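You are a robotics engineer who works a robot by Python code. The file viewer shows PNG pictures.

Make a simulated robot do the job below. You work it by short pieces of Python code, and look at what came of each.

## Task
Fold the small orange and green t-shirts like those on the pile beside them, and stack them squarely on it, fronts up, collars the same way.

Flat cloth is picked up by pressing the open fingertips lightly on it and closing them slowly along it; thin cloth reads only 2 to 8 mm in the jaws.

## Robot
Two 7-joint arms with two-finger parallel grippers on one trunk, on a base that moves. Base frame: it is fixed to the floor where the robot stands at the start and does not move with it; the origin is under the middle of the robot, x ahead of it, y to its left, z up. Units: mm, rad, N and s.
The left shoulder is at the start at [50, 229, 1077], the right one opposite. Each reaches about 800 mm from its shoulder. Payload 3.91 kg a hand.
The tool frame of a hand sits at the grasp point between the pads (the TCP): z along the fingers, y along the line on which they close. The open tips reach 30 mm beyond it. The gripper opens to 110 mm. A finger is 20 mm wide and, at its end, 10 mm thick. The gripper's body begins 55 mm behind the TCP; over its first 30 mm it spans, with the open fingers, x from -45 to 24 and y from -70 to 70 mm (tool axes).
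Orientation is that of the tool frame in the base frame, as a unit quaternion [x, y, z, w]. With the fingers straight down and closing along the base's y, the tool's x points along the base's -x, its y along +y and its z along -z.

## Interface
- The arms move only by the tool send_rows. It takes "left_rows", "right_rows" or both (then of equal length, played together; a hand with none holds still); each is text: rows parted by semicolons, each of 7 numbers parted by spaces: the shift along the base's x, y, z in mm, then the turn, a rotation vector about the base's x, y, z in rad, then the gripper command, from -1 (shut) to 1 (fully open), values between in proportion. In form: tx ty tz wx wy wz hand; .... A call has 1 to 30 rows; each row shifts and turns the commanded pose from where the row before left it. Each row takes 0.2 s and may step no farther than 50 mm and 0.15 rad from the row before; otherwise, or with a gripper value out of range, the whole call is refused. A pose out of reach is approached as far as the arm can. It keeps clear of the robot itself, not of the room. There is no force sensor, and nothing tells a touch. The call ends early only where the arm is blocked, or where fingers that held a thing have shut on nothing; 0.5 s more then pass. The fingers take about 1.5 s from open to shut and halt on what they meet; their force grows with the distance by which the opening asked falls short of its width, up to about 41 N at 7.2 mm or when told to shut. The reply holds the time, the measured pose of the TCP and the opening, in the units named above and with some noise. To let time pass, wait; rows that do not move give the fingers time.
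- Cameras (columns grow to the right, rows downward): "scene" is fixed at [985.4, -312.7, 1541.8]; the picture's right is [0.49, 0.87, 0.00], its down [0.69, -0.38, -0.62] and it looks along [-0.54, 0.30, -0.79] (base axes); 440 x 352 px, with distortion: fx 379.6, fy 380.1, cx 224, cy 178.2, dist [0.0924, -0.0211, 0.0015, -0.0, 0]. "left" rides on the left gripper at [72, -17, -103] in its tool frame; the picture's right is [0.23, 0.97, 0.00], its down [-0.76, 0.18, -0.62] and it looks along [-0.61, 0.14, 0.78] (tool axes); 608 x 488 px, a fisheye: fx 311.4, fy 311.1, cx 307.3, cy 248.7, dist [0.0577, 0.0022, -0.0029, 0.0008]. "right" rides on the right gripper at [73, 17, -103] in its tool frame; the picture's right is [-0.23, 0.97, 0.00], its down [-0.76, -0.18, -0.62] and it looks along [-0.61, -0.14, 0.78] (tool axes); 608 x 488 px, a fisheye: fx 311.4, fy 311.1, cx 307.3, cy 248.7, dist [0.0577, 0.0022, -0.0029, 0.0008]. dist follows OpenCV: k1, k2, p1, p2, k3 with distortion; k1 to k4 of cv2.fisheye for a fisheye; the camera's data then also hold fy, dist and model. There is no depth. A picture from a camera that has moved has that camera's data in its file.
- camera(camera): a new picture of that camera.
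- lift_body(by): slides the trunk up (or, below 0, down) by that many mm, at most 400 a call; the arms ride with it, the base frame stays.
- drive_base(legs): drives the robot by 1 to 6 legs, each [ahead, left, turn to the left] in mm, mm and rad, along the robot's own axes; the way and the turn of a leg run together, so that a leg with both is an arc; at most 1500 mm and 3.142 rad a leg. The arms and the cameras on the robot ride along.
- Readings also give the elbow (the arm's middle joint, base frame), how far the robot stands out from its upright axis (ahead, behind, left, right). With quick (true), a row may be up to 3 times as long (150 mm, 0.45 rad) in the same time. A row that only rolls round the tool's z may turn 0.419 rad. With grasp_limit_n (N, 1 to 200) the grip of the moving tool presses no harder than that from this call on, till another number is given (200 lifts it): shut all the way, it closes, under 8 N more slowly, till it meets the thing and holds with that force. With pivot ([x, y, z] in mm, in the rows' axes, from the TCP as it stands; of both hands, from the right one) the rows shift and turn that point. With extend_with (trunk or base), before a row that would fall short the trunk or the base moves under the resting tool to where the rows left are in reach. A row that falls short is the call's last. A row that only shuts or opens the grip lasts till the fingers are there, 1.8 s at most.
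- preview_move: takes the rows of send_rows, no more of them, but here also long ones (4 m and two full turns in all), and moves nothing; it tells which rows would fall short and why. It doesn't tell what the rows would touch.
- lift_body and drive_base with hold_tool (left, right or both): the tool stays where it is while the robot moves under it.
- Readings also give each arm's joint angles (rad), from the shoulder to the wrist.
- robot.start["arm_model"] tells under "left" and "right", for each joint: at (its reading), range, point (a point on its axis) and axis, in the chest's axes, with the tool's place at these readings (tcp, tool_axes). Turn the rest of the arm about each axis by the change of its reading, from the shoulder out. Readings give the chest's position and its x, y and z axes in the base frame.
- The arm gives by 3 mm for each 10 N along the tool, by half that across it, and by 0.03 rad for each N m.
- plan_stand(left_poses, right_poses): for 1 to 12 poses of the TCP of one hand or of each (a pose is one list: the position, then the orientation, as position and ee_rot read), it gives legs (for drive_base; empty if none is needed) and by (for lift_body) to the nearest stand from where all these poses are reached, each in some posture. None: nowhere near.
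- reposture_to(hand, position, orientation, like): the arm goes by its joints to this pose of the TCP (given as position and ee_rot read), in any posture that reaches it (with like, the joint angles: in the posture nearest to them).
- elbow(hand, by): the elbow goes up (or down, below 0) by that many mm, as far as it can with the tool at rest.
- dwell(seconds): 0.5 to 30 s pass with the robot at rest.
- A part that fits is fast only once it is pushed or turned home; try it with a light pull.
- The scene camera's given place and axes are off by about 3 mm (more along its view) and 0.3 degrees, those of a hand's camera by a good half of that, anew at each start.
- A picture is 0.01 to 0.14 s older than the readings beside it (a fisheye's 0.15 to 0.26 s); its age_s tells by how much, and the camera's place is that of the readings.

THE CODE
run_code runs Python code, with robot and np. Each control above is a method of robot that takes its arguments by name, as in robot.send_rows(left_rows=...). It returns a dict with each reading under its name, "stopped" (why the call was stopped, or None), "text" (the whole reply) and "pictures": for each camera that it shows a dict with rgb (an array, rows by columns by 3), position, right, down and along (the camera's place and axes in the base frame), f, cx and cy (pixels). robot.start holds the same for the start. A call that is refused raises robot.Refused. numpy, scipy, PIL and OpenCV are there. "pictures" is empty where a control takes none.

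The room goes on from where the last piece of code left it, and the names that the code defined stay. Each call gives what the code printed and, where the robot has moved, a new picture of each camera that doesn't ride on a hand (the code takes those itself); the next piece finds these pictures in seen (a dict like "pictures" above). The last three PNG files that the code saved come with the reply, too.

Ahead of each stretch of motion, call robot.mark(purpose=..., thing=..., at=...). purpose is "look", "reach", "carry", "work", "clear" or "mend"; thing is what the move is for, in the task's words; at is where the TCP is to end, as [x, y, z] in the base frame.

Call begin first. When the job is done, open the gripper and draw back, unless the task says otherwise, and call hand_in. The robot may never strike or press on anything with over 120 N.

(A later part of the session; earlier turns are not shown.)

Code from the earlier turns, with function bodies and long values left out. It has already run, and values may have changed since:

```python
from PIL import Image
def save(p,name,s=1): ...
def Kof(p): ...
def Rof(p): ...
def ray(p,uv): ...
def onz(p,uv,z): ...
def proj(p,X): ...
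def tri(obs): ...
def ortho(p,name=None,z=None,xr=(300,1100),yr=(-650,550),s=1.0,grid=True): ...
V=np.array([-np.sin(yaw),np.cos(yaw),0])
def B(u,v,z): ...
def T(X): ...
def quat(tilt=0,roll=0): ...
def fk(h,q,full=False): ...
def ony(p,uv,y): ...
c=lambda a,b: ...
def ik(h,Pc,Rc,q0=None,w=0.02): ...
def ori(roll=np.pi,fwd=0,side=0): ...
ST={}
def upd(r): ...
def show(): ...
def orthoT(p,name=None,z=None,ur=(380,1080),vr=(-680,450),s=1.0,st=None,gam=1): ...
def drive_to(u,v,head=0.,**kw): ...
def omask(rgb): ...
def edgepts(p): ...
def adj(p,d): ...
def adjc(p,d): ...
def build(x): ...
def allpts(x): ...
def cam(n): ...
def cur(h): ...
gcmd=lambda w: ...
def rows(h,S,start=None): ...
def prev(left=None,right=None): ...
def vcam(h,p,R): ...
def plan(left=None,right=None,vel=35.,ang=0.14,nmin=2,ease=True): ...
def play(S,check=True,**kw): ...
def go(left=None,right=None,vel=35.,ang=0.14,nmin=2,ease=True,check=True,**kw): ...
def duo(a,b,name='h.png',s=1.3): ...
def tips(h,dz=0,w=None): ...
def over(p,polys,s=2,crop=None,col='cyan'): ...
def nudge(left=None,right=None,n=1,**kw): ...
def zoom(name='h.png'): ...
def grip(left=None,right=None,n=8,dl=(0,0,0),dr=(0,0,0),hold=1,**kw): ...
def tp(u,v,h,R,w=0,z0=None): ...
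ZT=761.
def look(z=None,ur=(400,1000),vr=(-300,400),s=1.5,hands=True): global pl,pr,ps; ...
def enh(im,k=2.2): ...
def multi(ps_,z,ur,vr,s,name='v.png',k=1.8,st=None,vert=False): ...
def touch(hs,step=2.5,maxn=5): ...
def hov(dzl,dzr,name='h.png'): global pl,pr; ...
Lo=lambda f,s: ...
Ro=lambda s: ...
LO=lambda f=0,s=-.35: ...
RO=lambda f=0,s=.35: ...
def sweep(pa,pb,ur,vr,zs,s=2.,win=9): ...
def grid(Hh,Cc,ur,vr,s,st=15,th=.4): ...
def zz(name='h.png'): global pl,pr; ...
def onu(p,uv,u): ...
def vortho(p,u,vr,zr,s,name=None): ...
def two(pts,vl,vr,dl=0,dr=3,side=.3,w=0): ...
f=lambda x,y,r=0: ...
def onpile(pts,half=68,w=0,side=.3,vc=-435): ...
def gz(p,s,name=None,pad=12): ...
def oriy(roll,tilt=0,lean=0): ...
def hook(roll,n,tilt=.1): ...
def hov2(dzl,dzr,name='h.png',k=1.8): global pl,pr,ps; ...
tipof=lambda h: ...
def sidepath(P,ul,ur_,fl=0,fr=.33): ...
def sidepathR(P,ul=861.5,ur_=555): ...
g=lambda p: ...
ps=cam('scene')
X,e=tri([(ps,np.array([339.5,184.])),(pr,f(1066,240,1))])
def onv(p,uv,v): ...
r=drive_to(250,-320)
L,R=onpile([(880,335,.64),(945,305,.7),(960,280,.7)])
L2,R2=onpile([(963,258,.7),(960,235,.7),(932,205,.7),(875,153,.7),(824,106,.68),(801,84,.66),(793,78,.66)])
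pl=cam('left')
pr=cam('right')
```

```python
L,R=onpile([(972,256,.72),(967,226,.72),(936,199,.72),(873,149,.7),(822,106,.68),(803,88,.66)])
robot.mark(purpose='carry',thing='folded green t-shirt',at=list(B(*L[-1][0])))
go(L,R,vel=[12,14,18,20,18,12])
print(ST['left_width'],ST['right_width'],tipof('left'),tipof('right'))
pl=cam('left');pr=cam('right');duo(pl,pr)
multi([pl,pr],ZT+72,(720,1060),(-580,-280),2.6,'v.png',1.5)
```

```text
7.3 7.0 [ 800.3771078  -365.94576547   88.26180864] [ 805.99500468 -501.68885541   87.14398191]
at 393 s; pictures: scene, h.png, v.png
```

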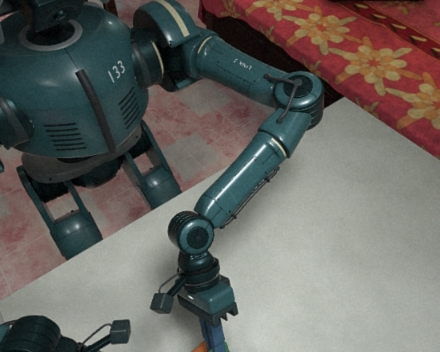

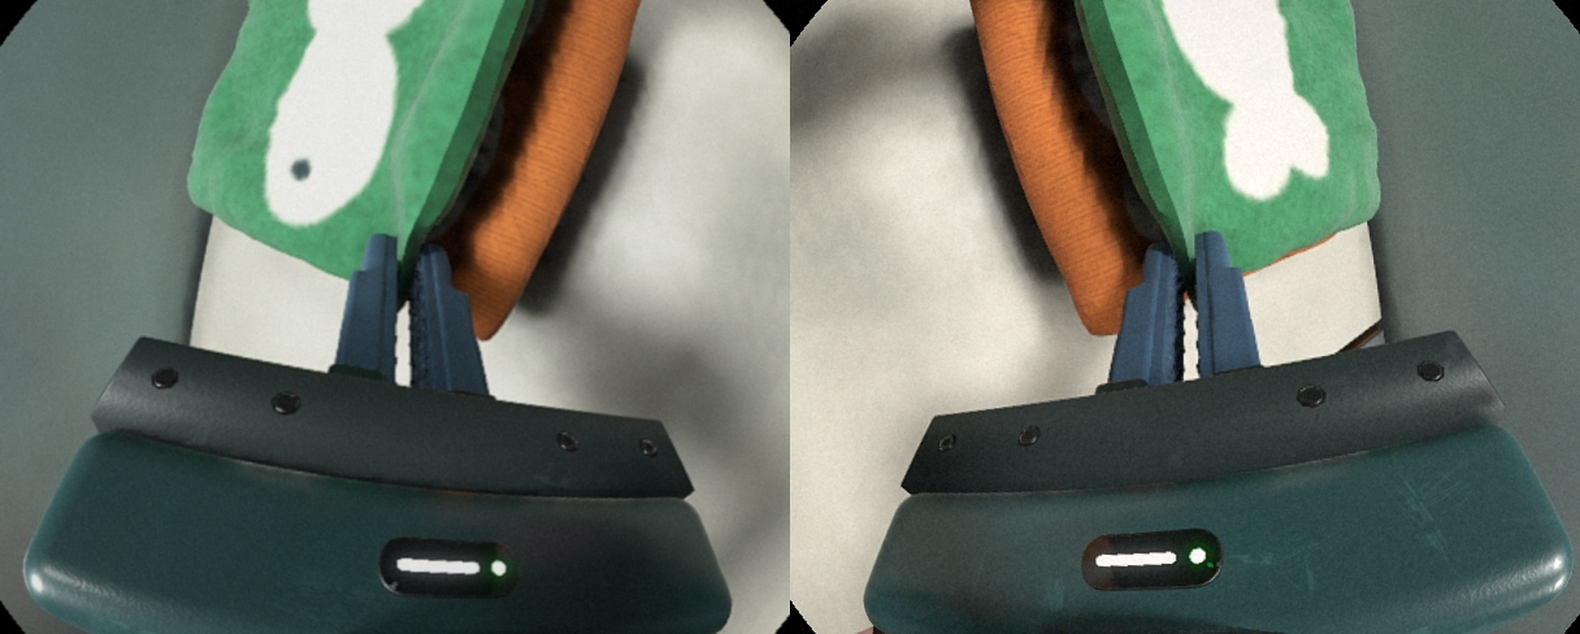

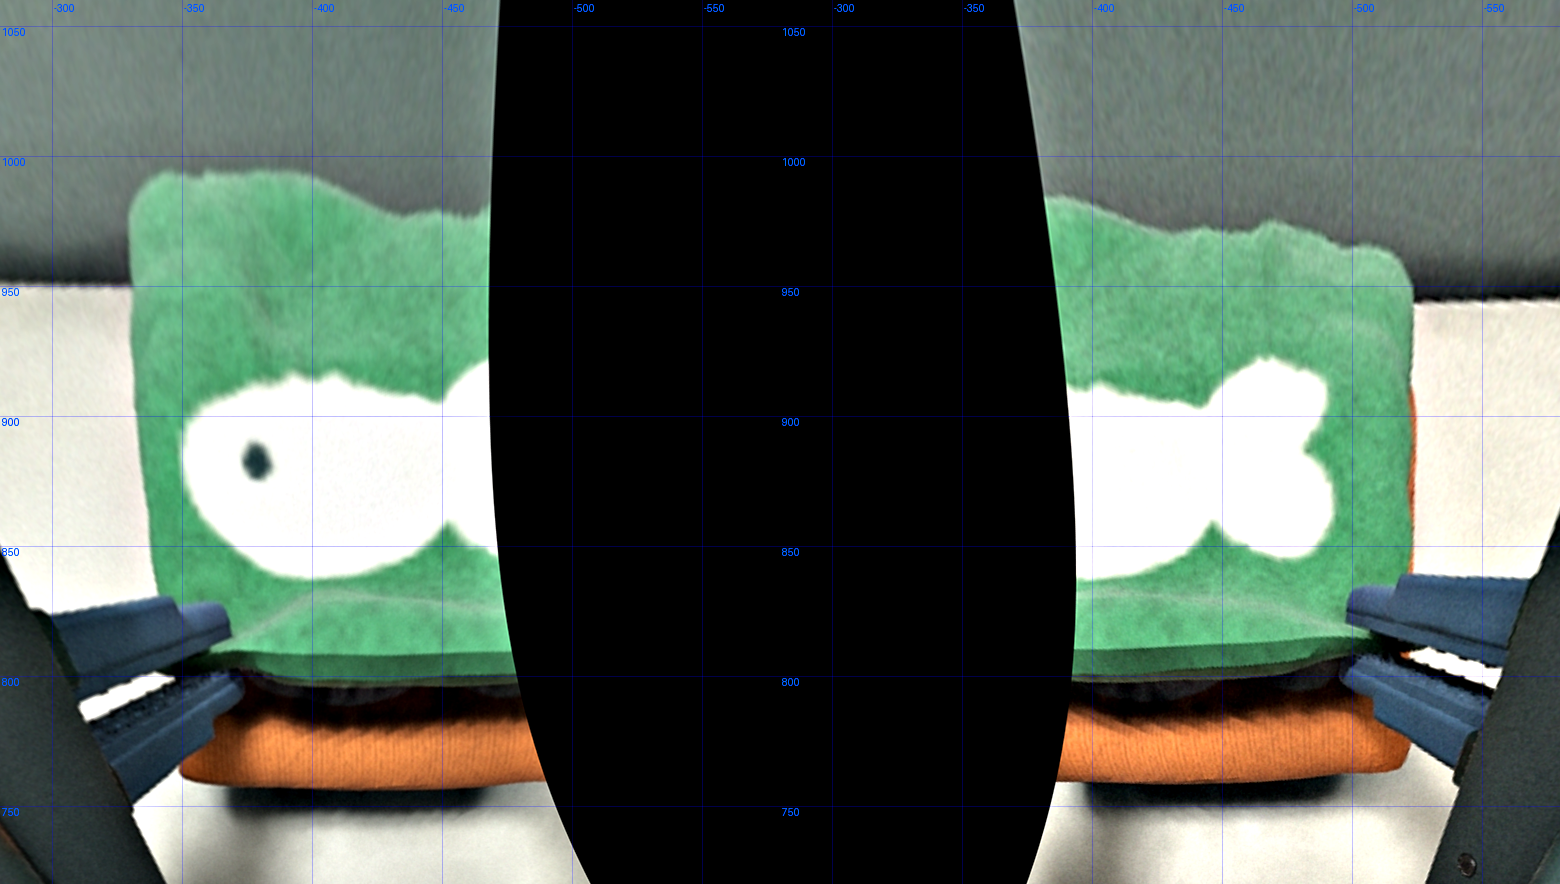

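```python
L,R=onpile([(796,80,.66),(790,76,.66)])
robot.mark(purpose='carry',thing='folded green t-shirt',at=list(B(*L[-1][0])))
go(L,R,vel=6,nmin=4)
print(tipof('left'),tipof('right'))
L,R=onpile([(788,79,.66)],w=24);L1,R1=onpile([(755,102,.62)],w=30);L2,R2=onpile([(765,225,.42)],w=40,half=85)
robot.mark(purpose='clear',thing='folded green t-shirt',at=list(B(*L2[-1][0])))
go(L,R,vel=1,nmin=5)
go(L1+L2,R1+R2,vel=[12,26])
print(ST['left_width'],ST['right_width'],tipof('left'),tipof('right'))
pl=cam('left');pr=cam('right');duo(pl,pr)
multi([pl,pr],ZT+72,(720,1060),(-580,-280),2.6,'v.png',1.5)
```

```text
[ 786.07146906 -367.14065903   76.64394628] [ 794.60812146 -502.99291121   76.51003188]
39.6 39.0 [ 759.87341595 -350.95190755  225.80462273] [ 768.88036793 -521.12880178  224.11951094]
at 401 s; pictures: scene, h.png, v.png
```

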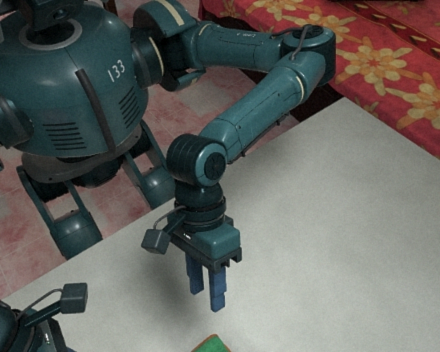

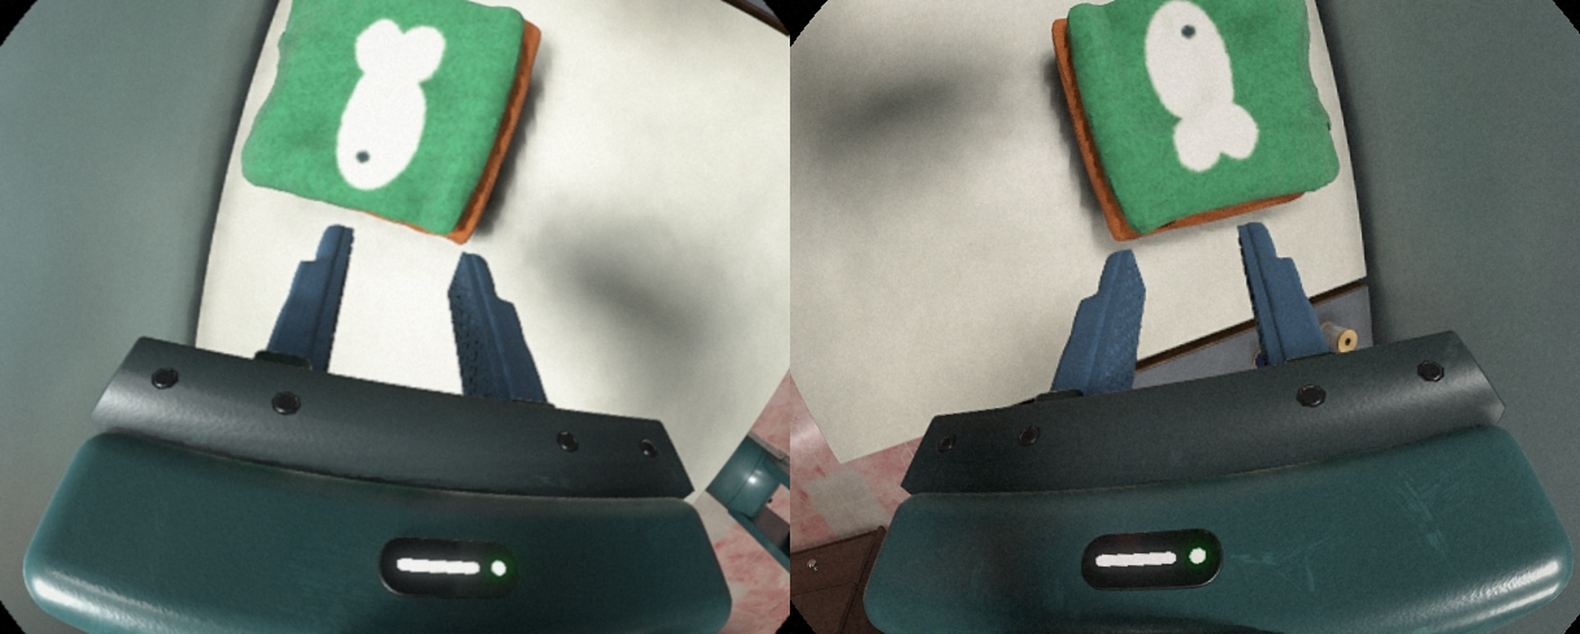

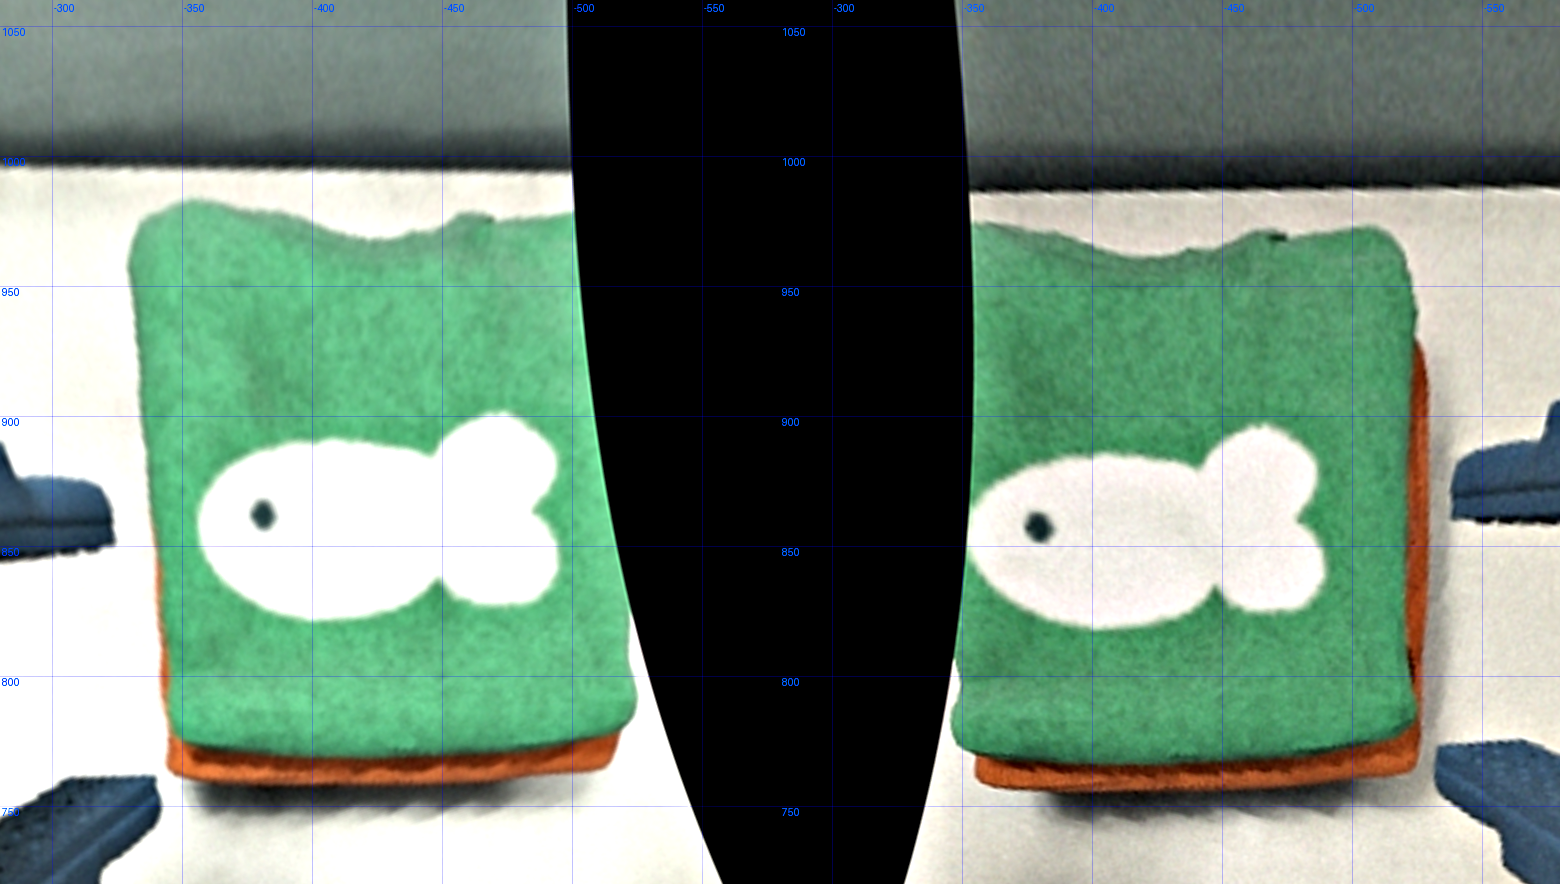

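```python
L=[tp(850,-362,265,LO(.46,-.3),40),tp(925,-368,270,LO(.52,-.3),40)]
R=[tp(730,-545,235,RO(.32,.26),45),tp(680,-570,235,RO(.2,.2),50)]
robot.mark(purpose='look',thing='collar of the green t-shirt on the pile',at=list(B(*L[-1][0])))
go(L,R,vel=28)
pl=cam('left');pr=cam('right');duo(pl,pr)
multi([pl,pl],ZT+66,(720,1060),(-580,-280),2.6,'v.png',1.5)
Image.fromarray(enh(np.array(Image.fromarray(pl['rgb']).crop((260,0,608,260)).resize((1392,1040),Image.LANCZOS)),1.4)).save('s.png')
```

```text
at 403 s; pictures: scene, h.png, v.png, s.png
```

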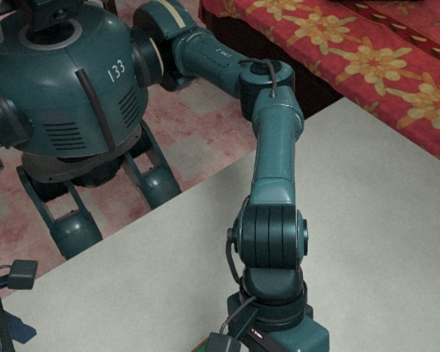

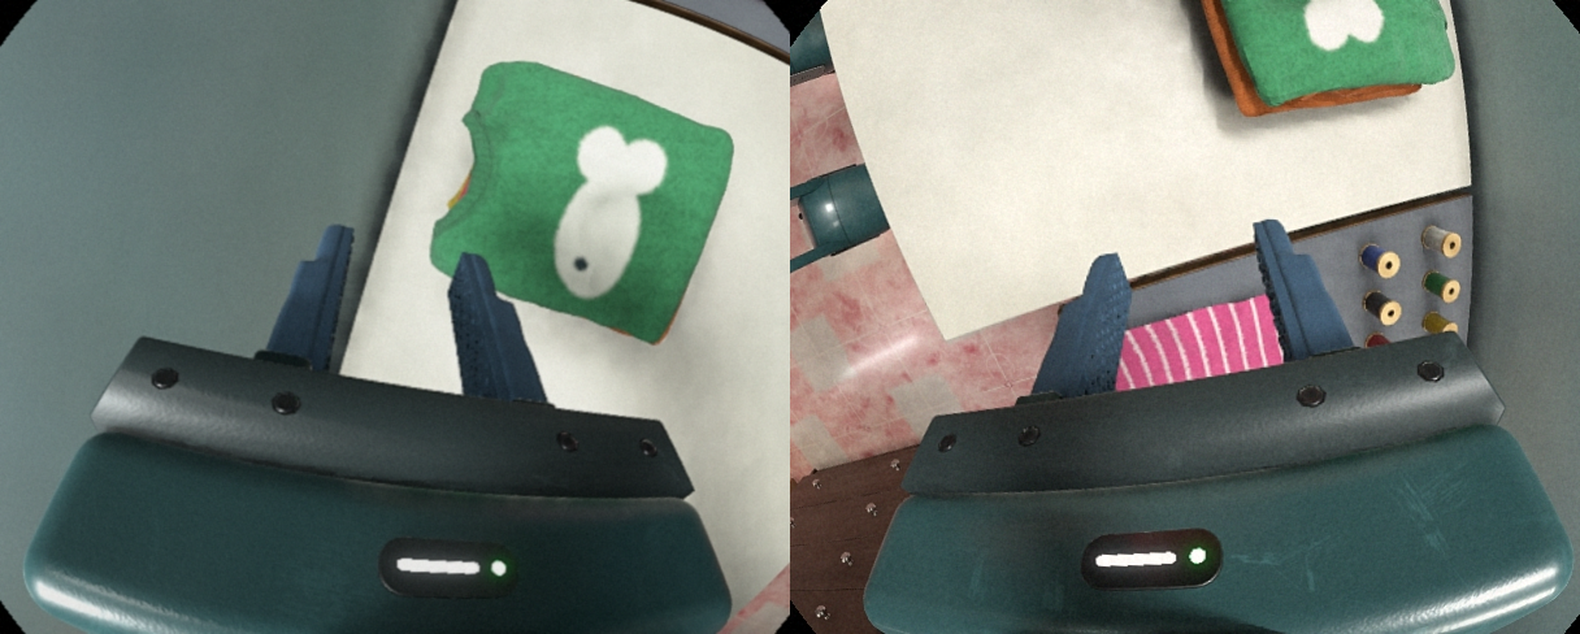

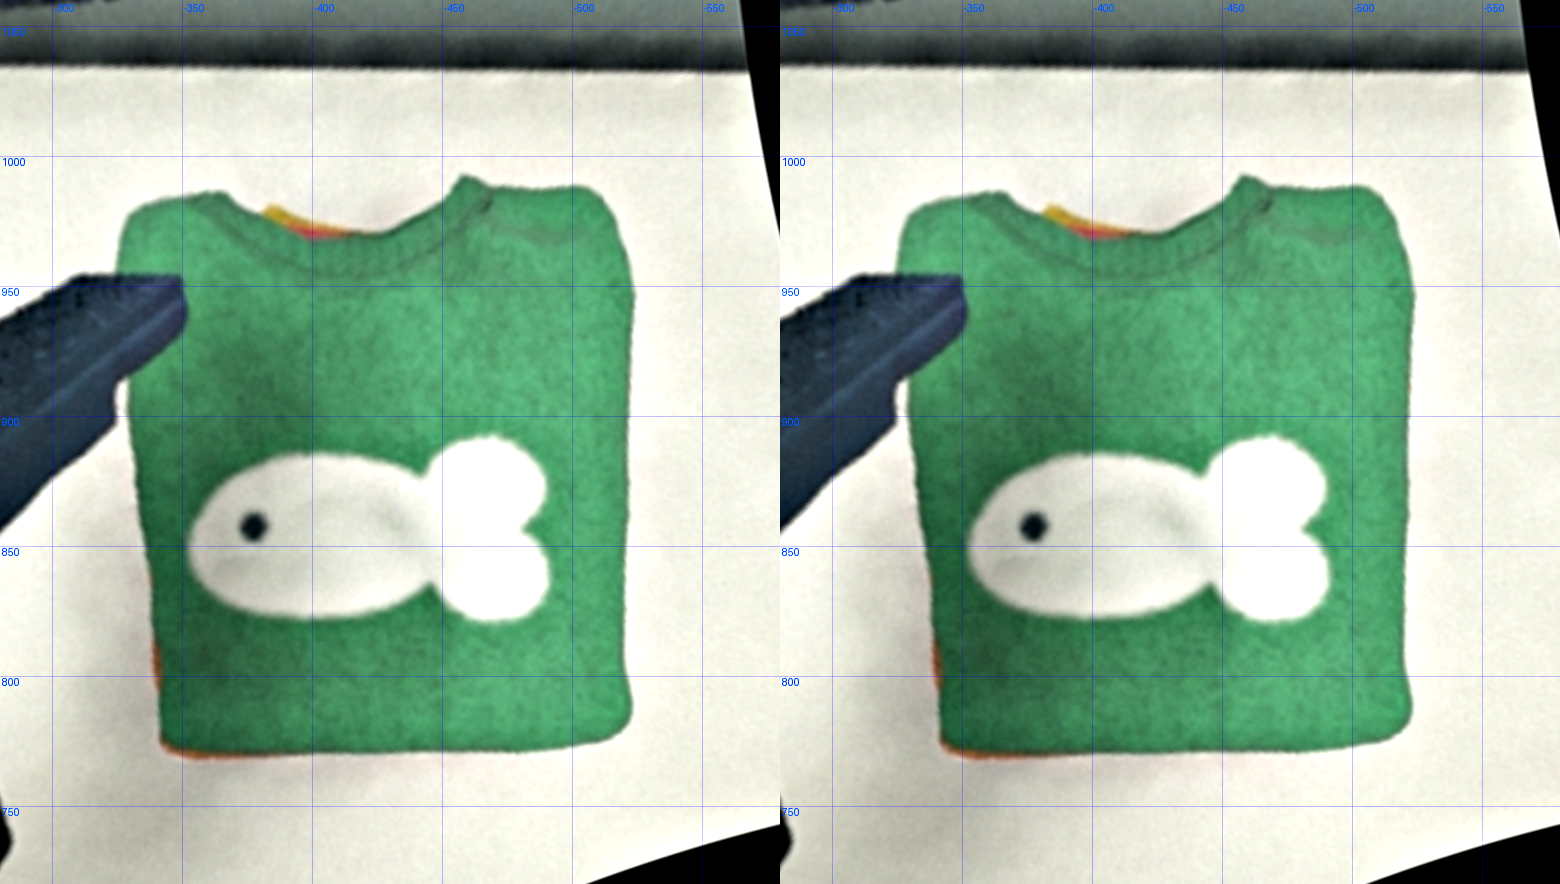

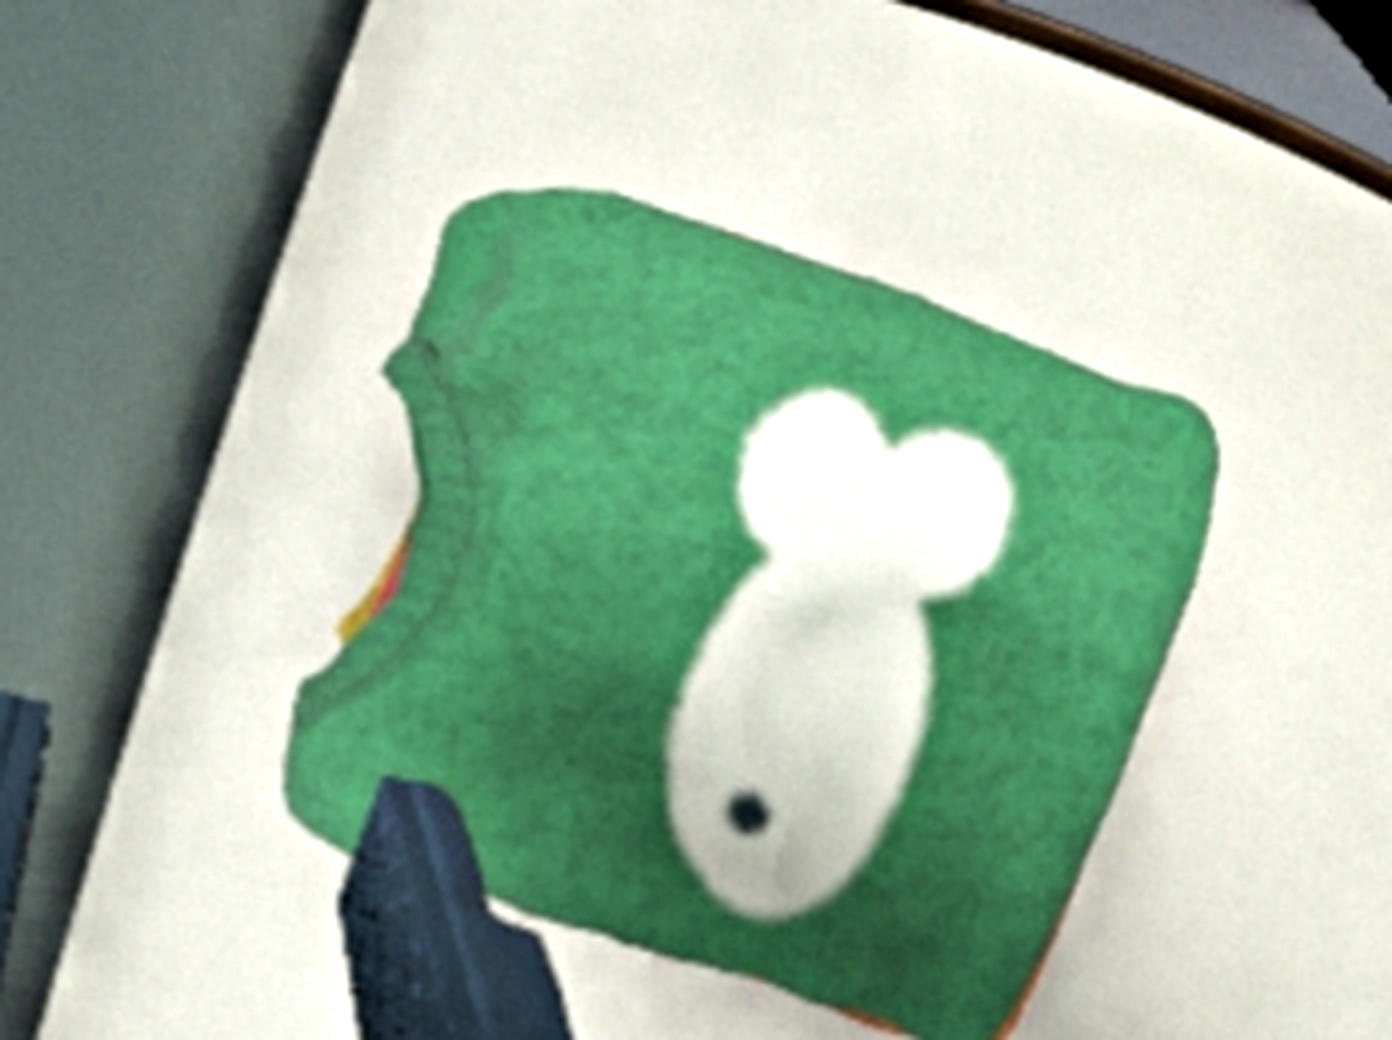

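```python
L=[tp(800,-300,265,LO(.4,-.28),45),tp(680,-230,235,LO(.2,-.2),50)]
robot.mark(purpose='clear',thing='pile of t-shirts',at=list(B(*L[-1][0])))
go(L,None,vel=30)
print(ST['left_width'],ST['right_width'],tipof('left'),tipof('right'))
pl=cam('left');pr=cam('right');duo(pl,pr)
Image.fromarray(enh(np.array(Image.fromarray(pr['rgb']).crop((280,0,540,130)).resize((1560,780),Image.LANCZOS)),1.4)).save('s.png')
```

```text
49.6 50.6 [ 680.0654941  -228.95683811  235.07892869] [ 680.32674076 -570.50179106  234.3632233 ]
at 405 s; pictures: scene, h.png, s.png
```

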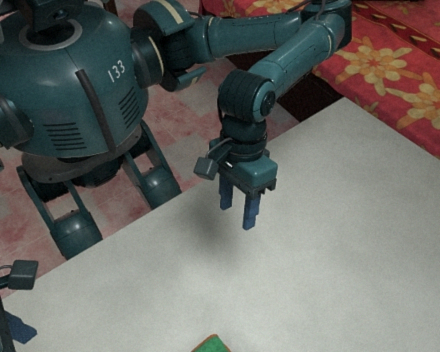

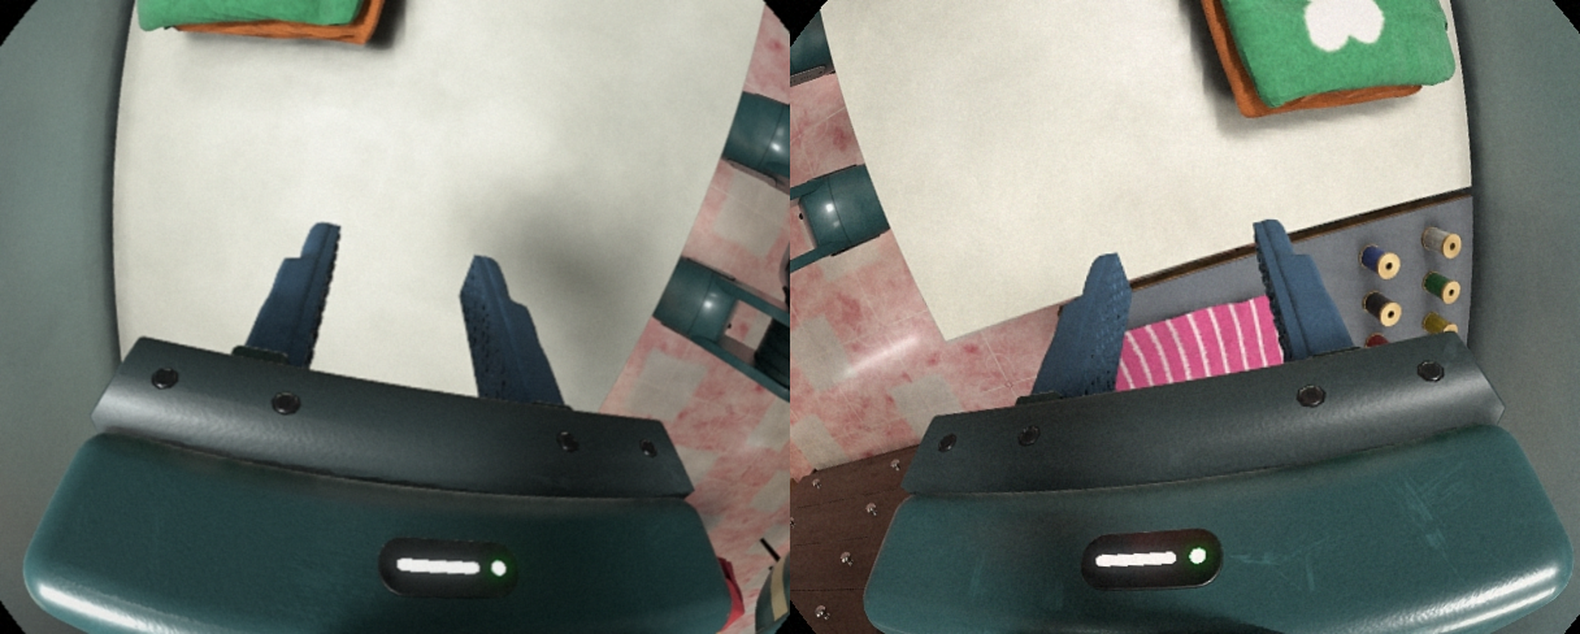

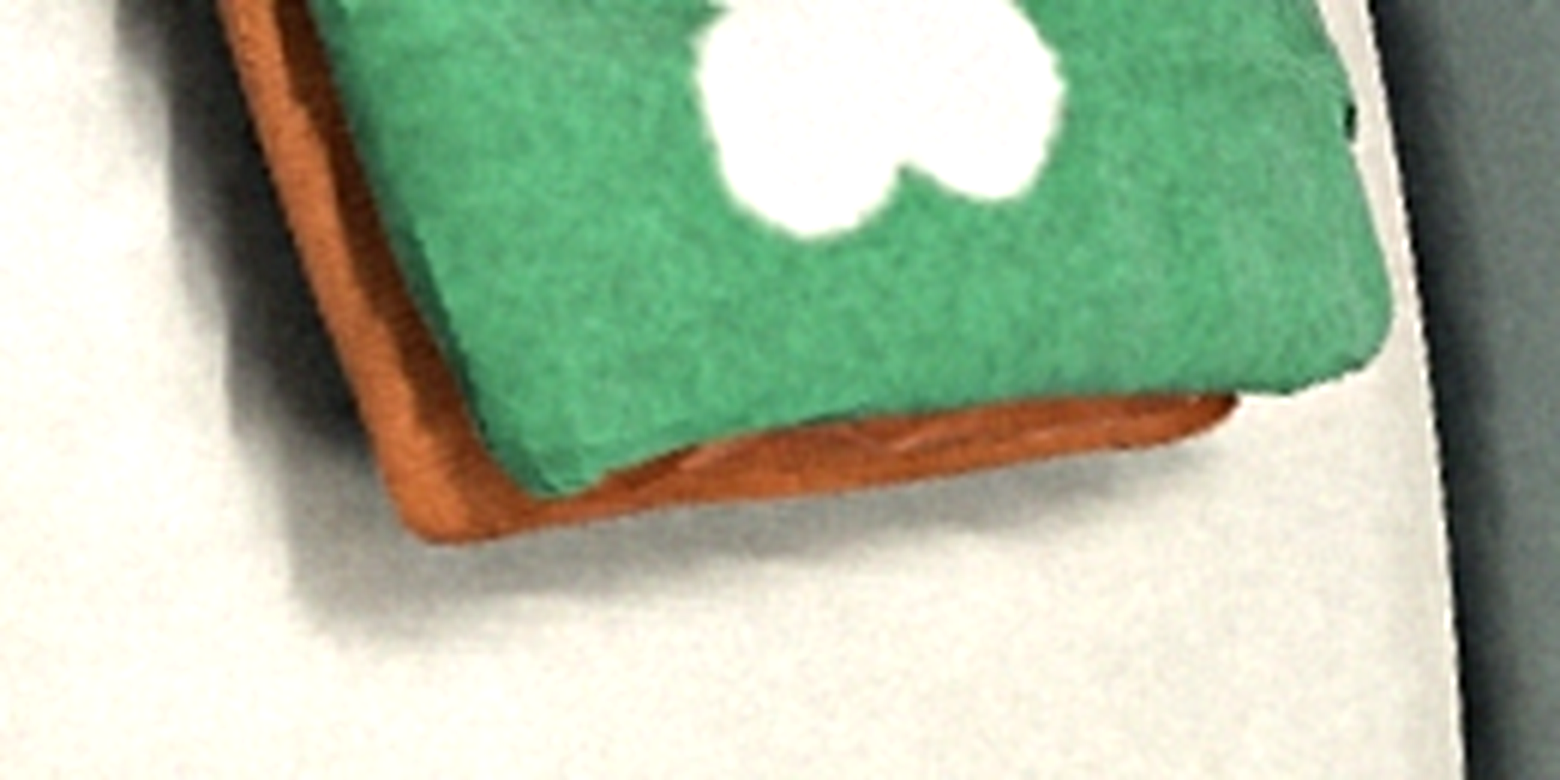

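Request:
hand_in()

```text
Handed in.
```

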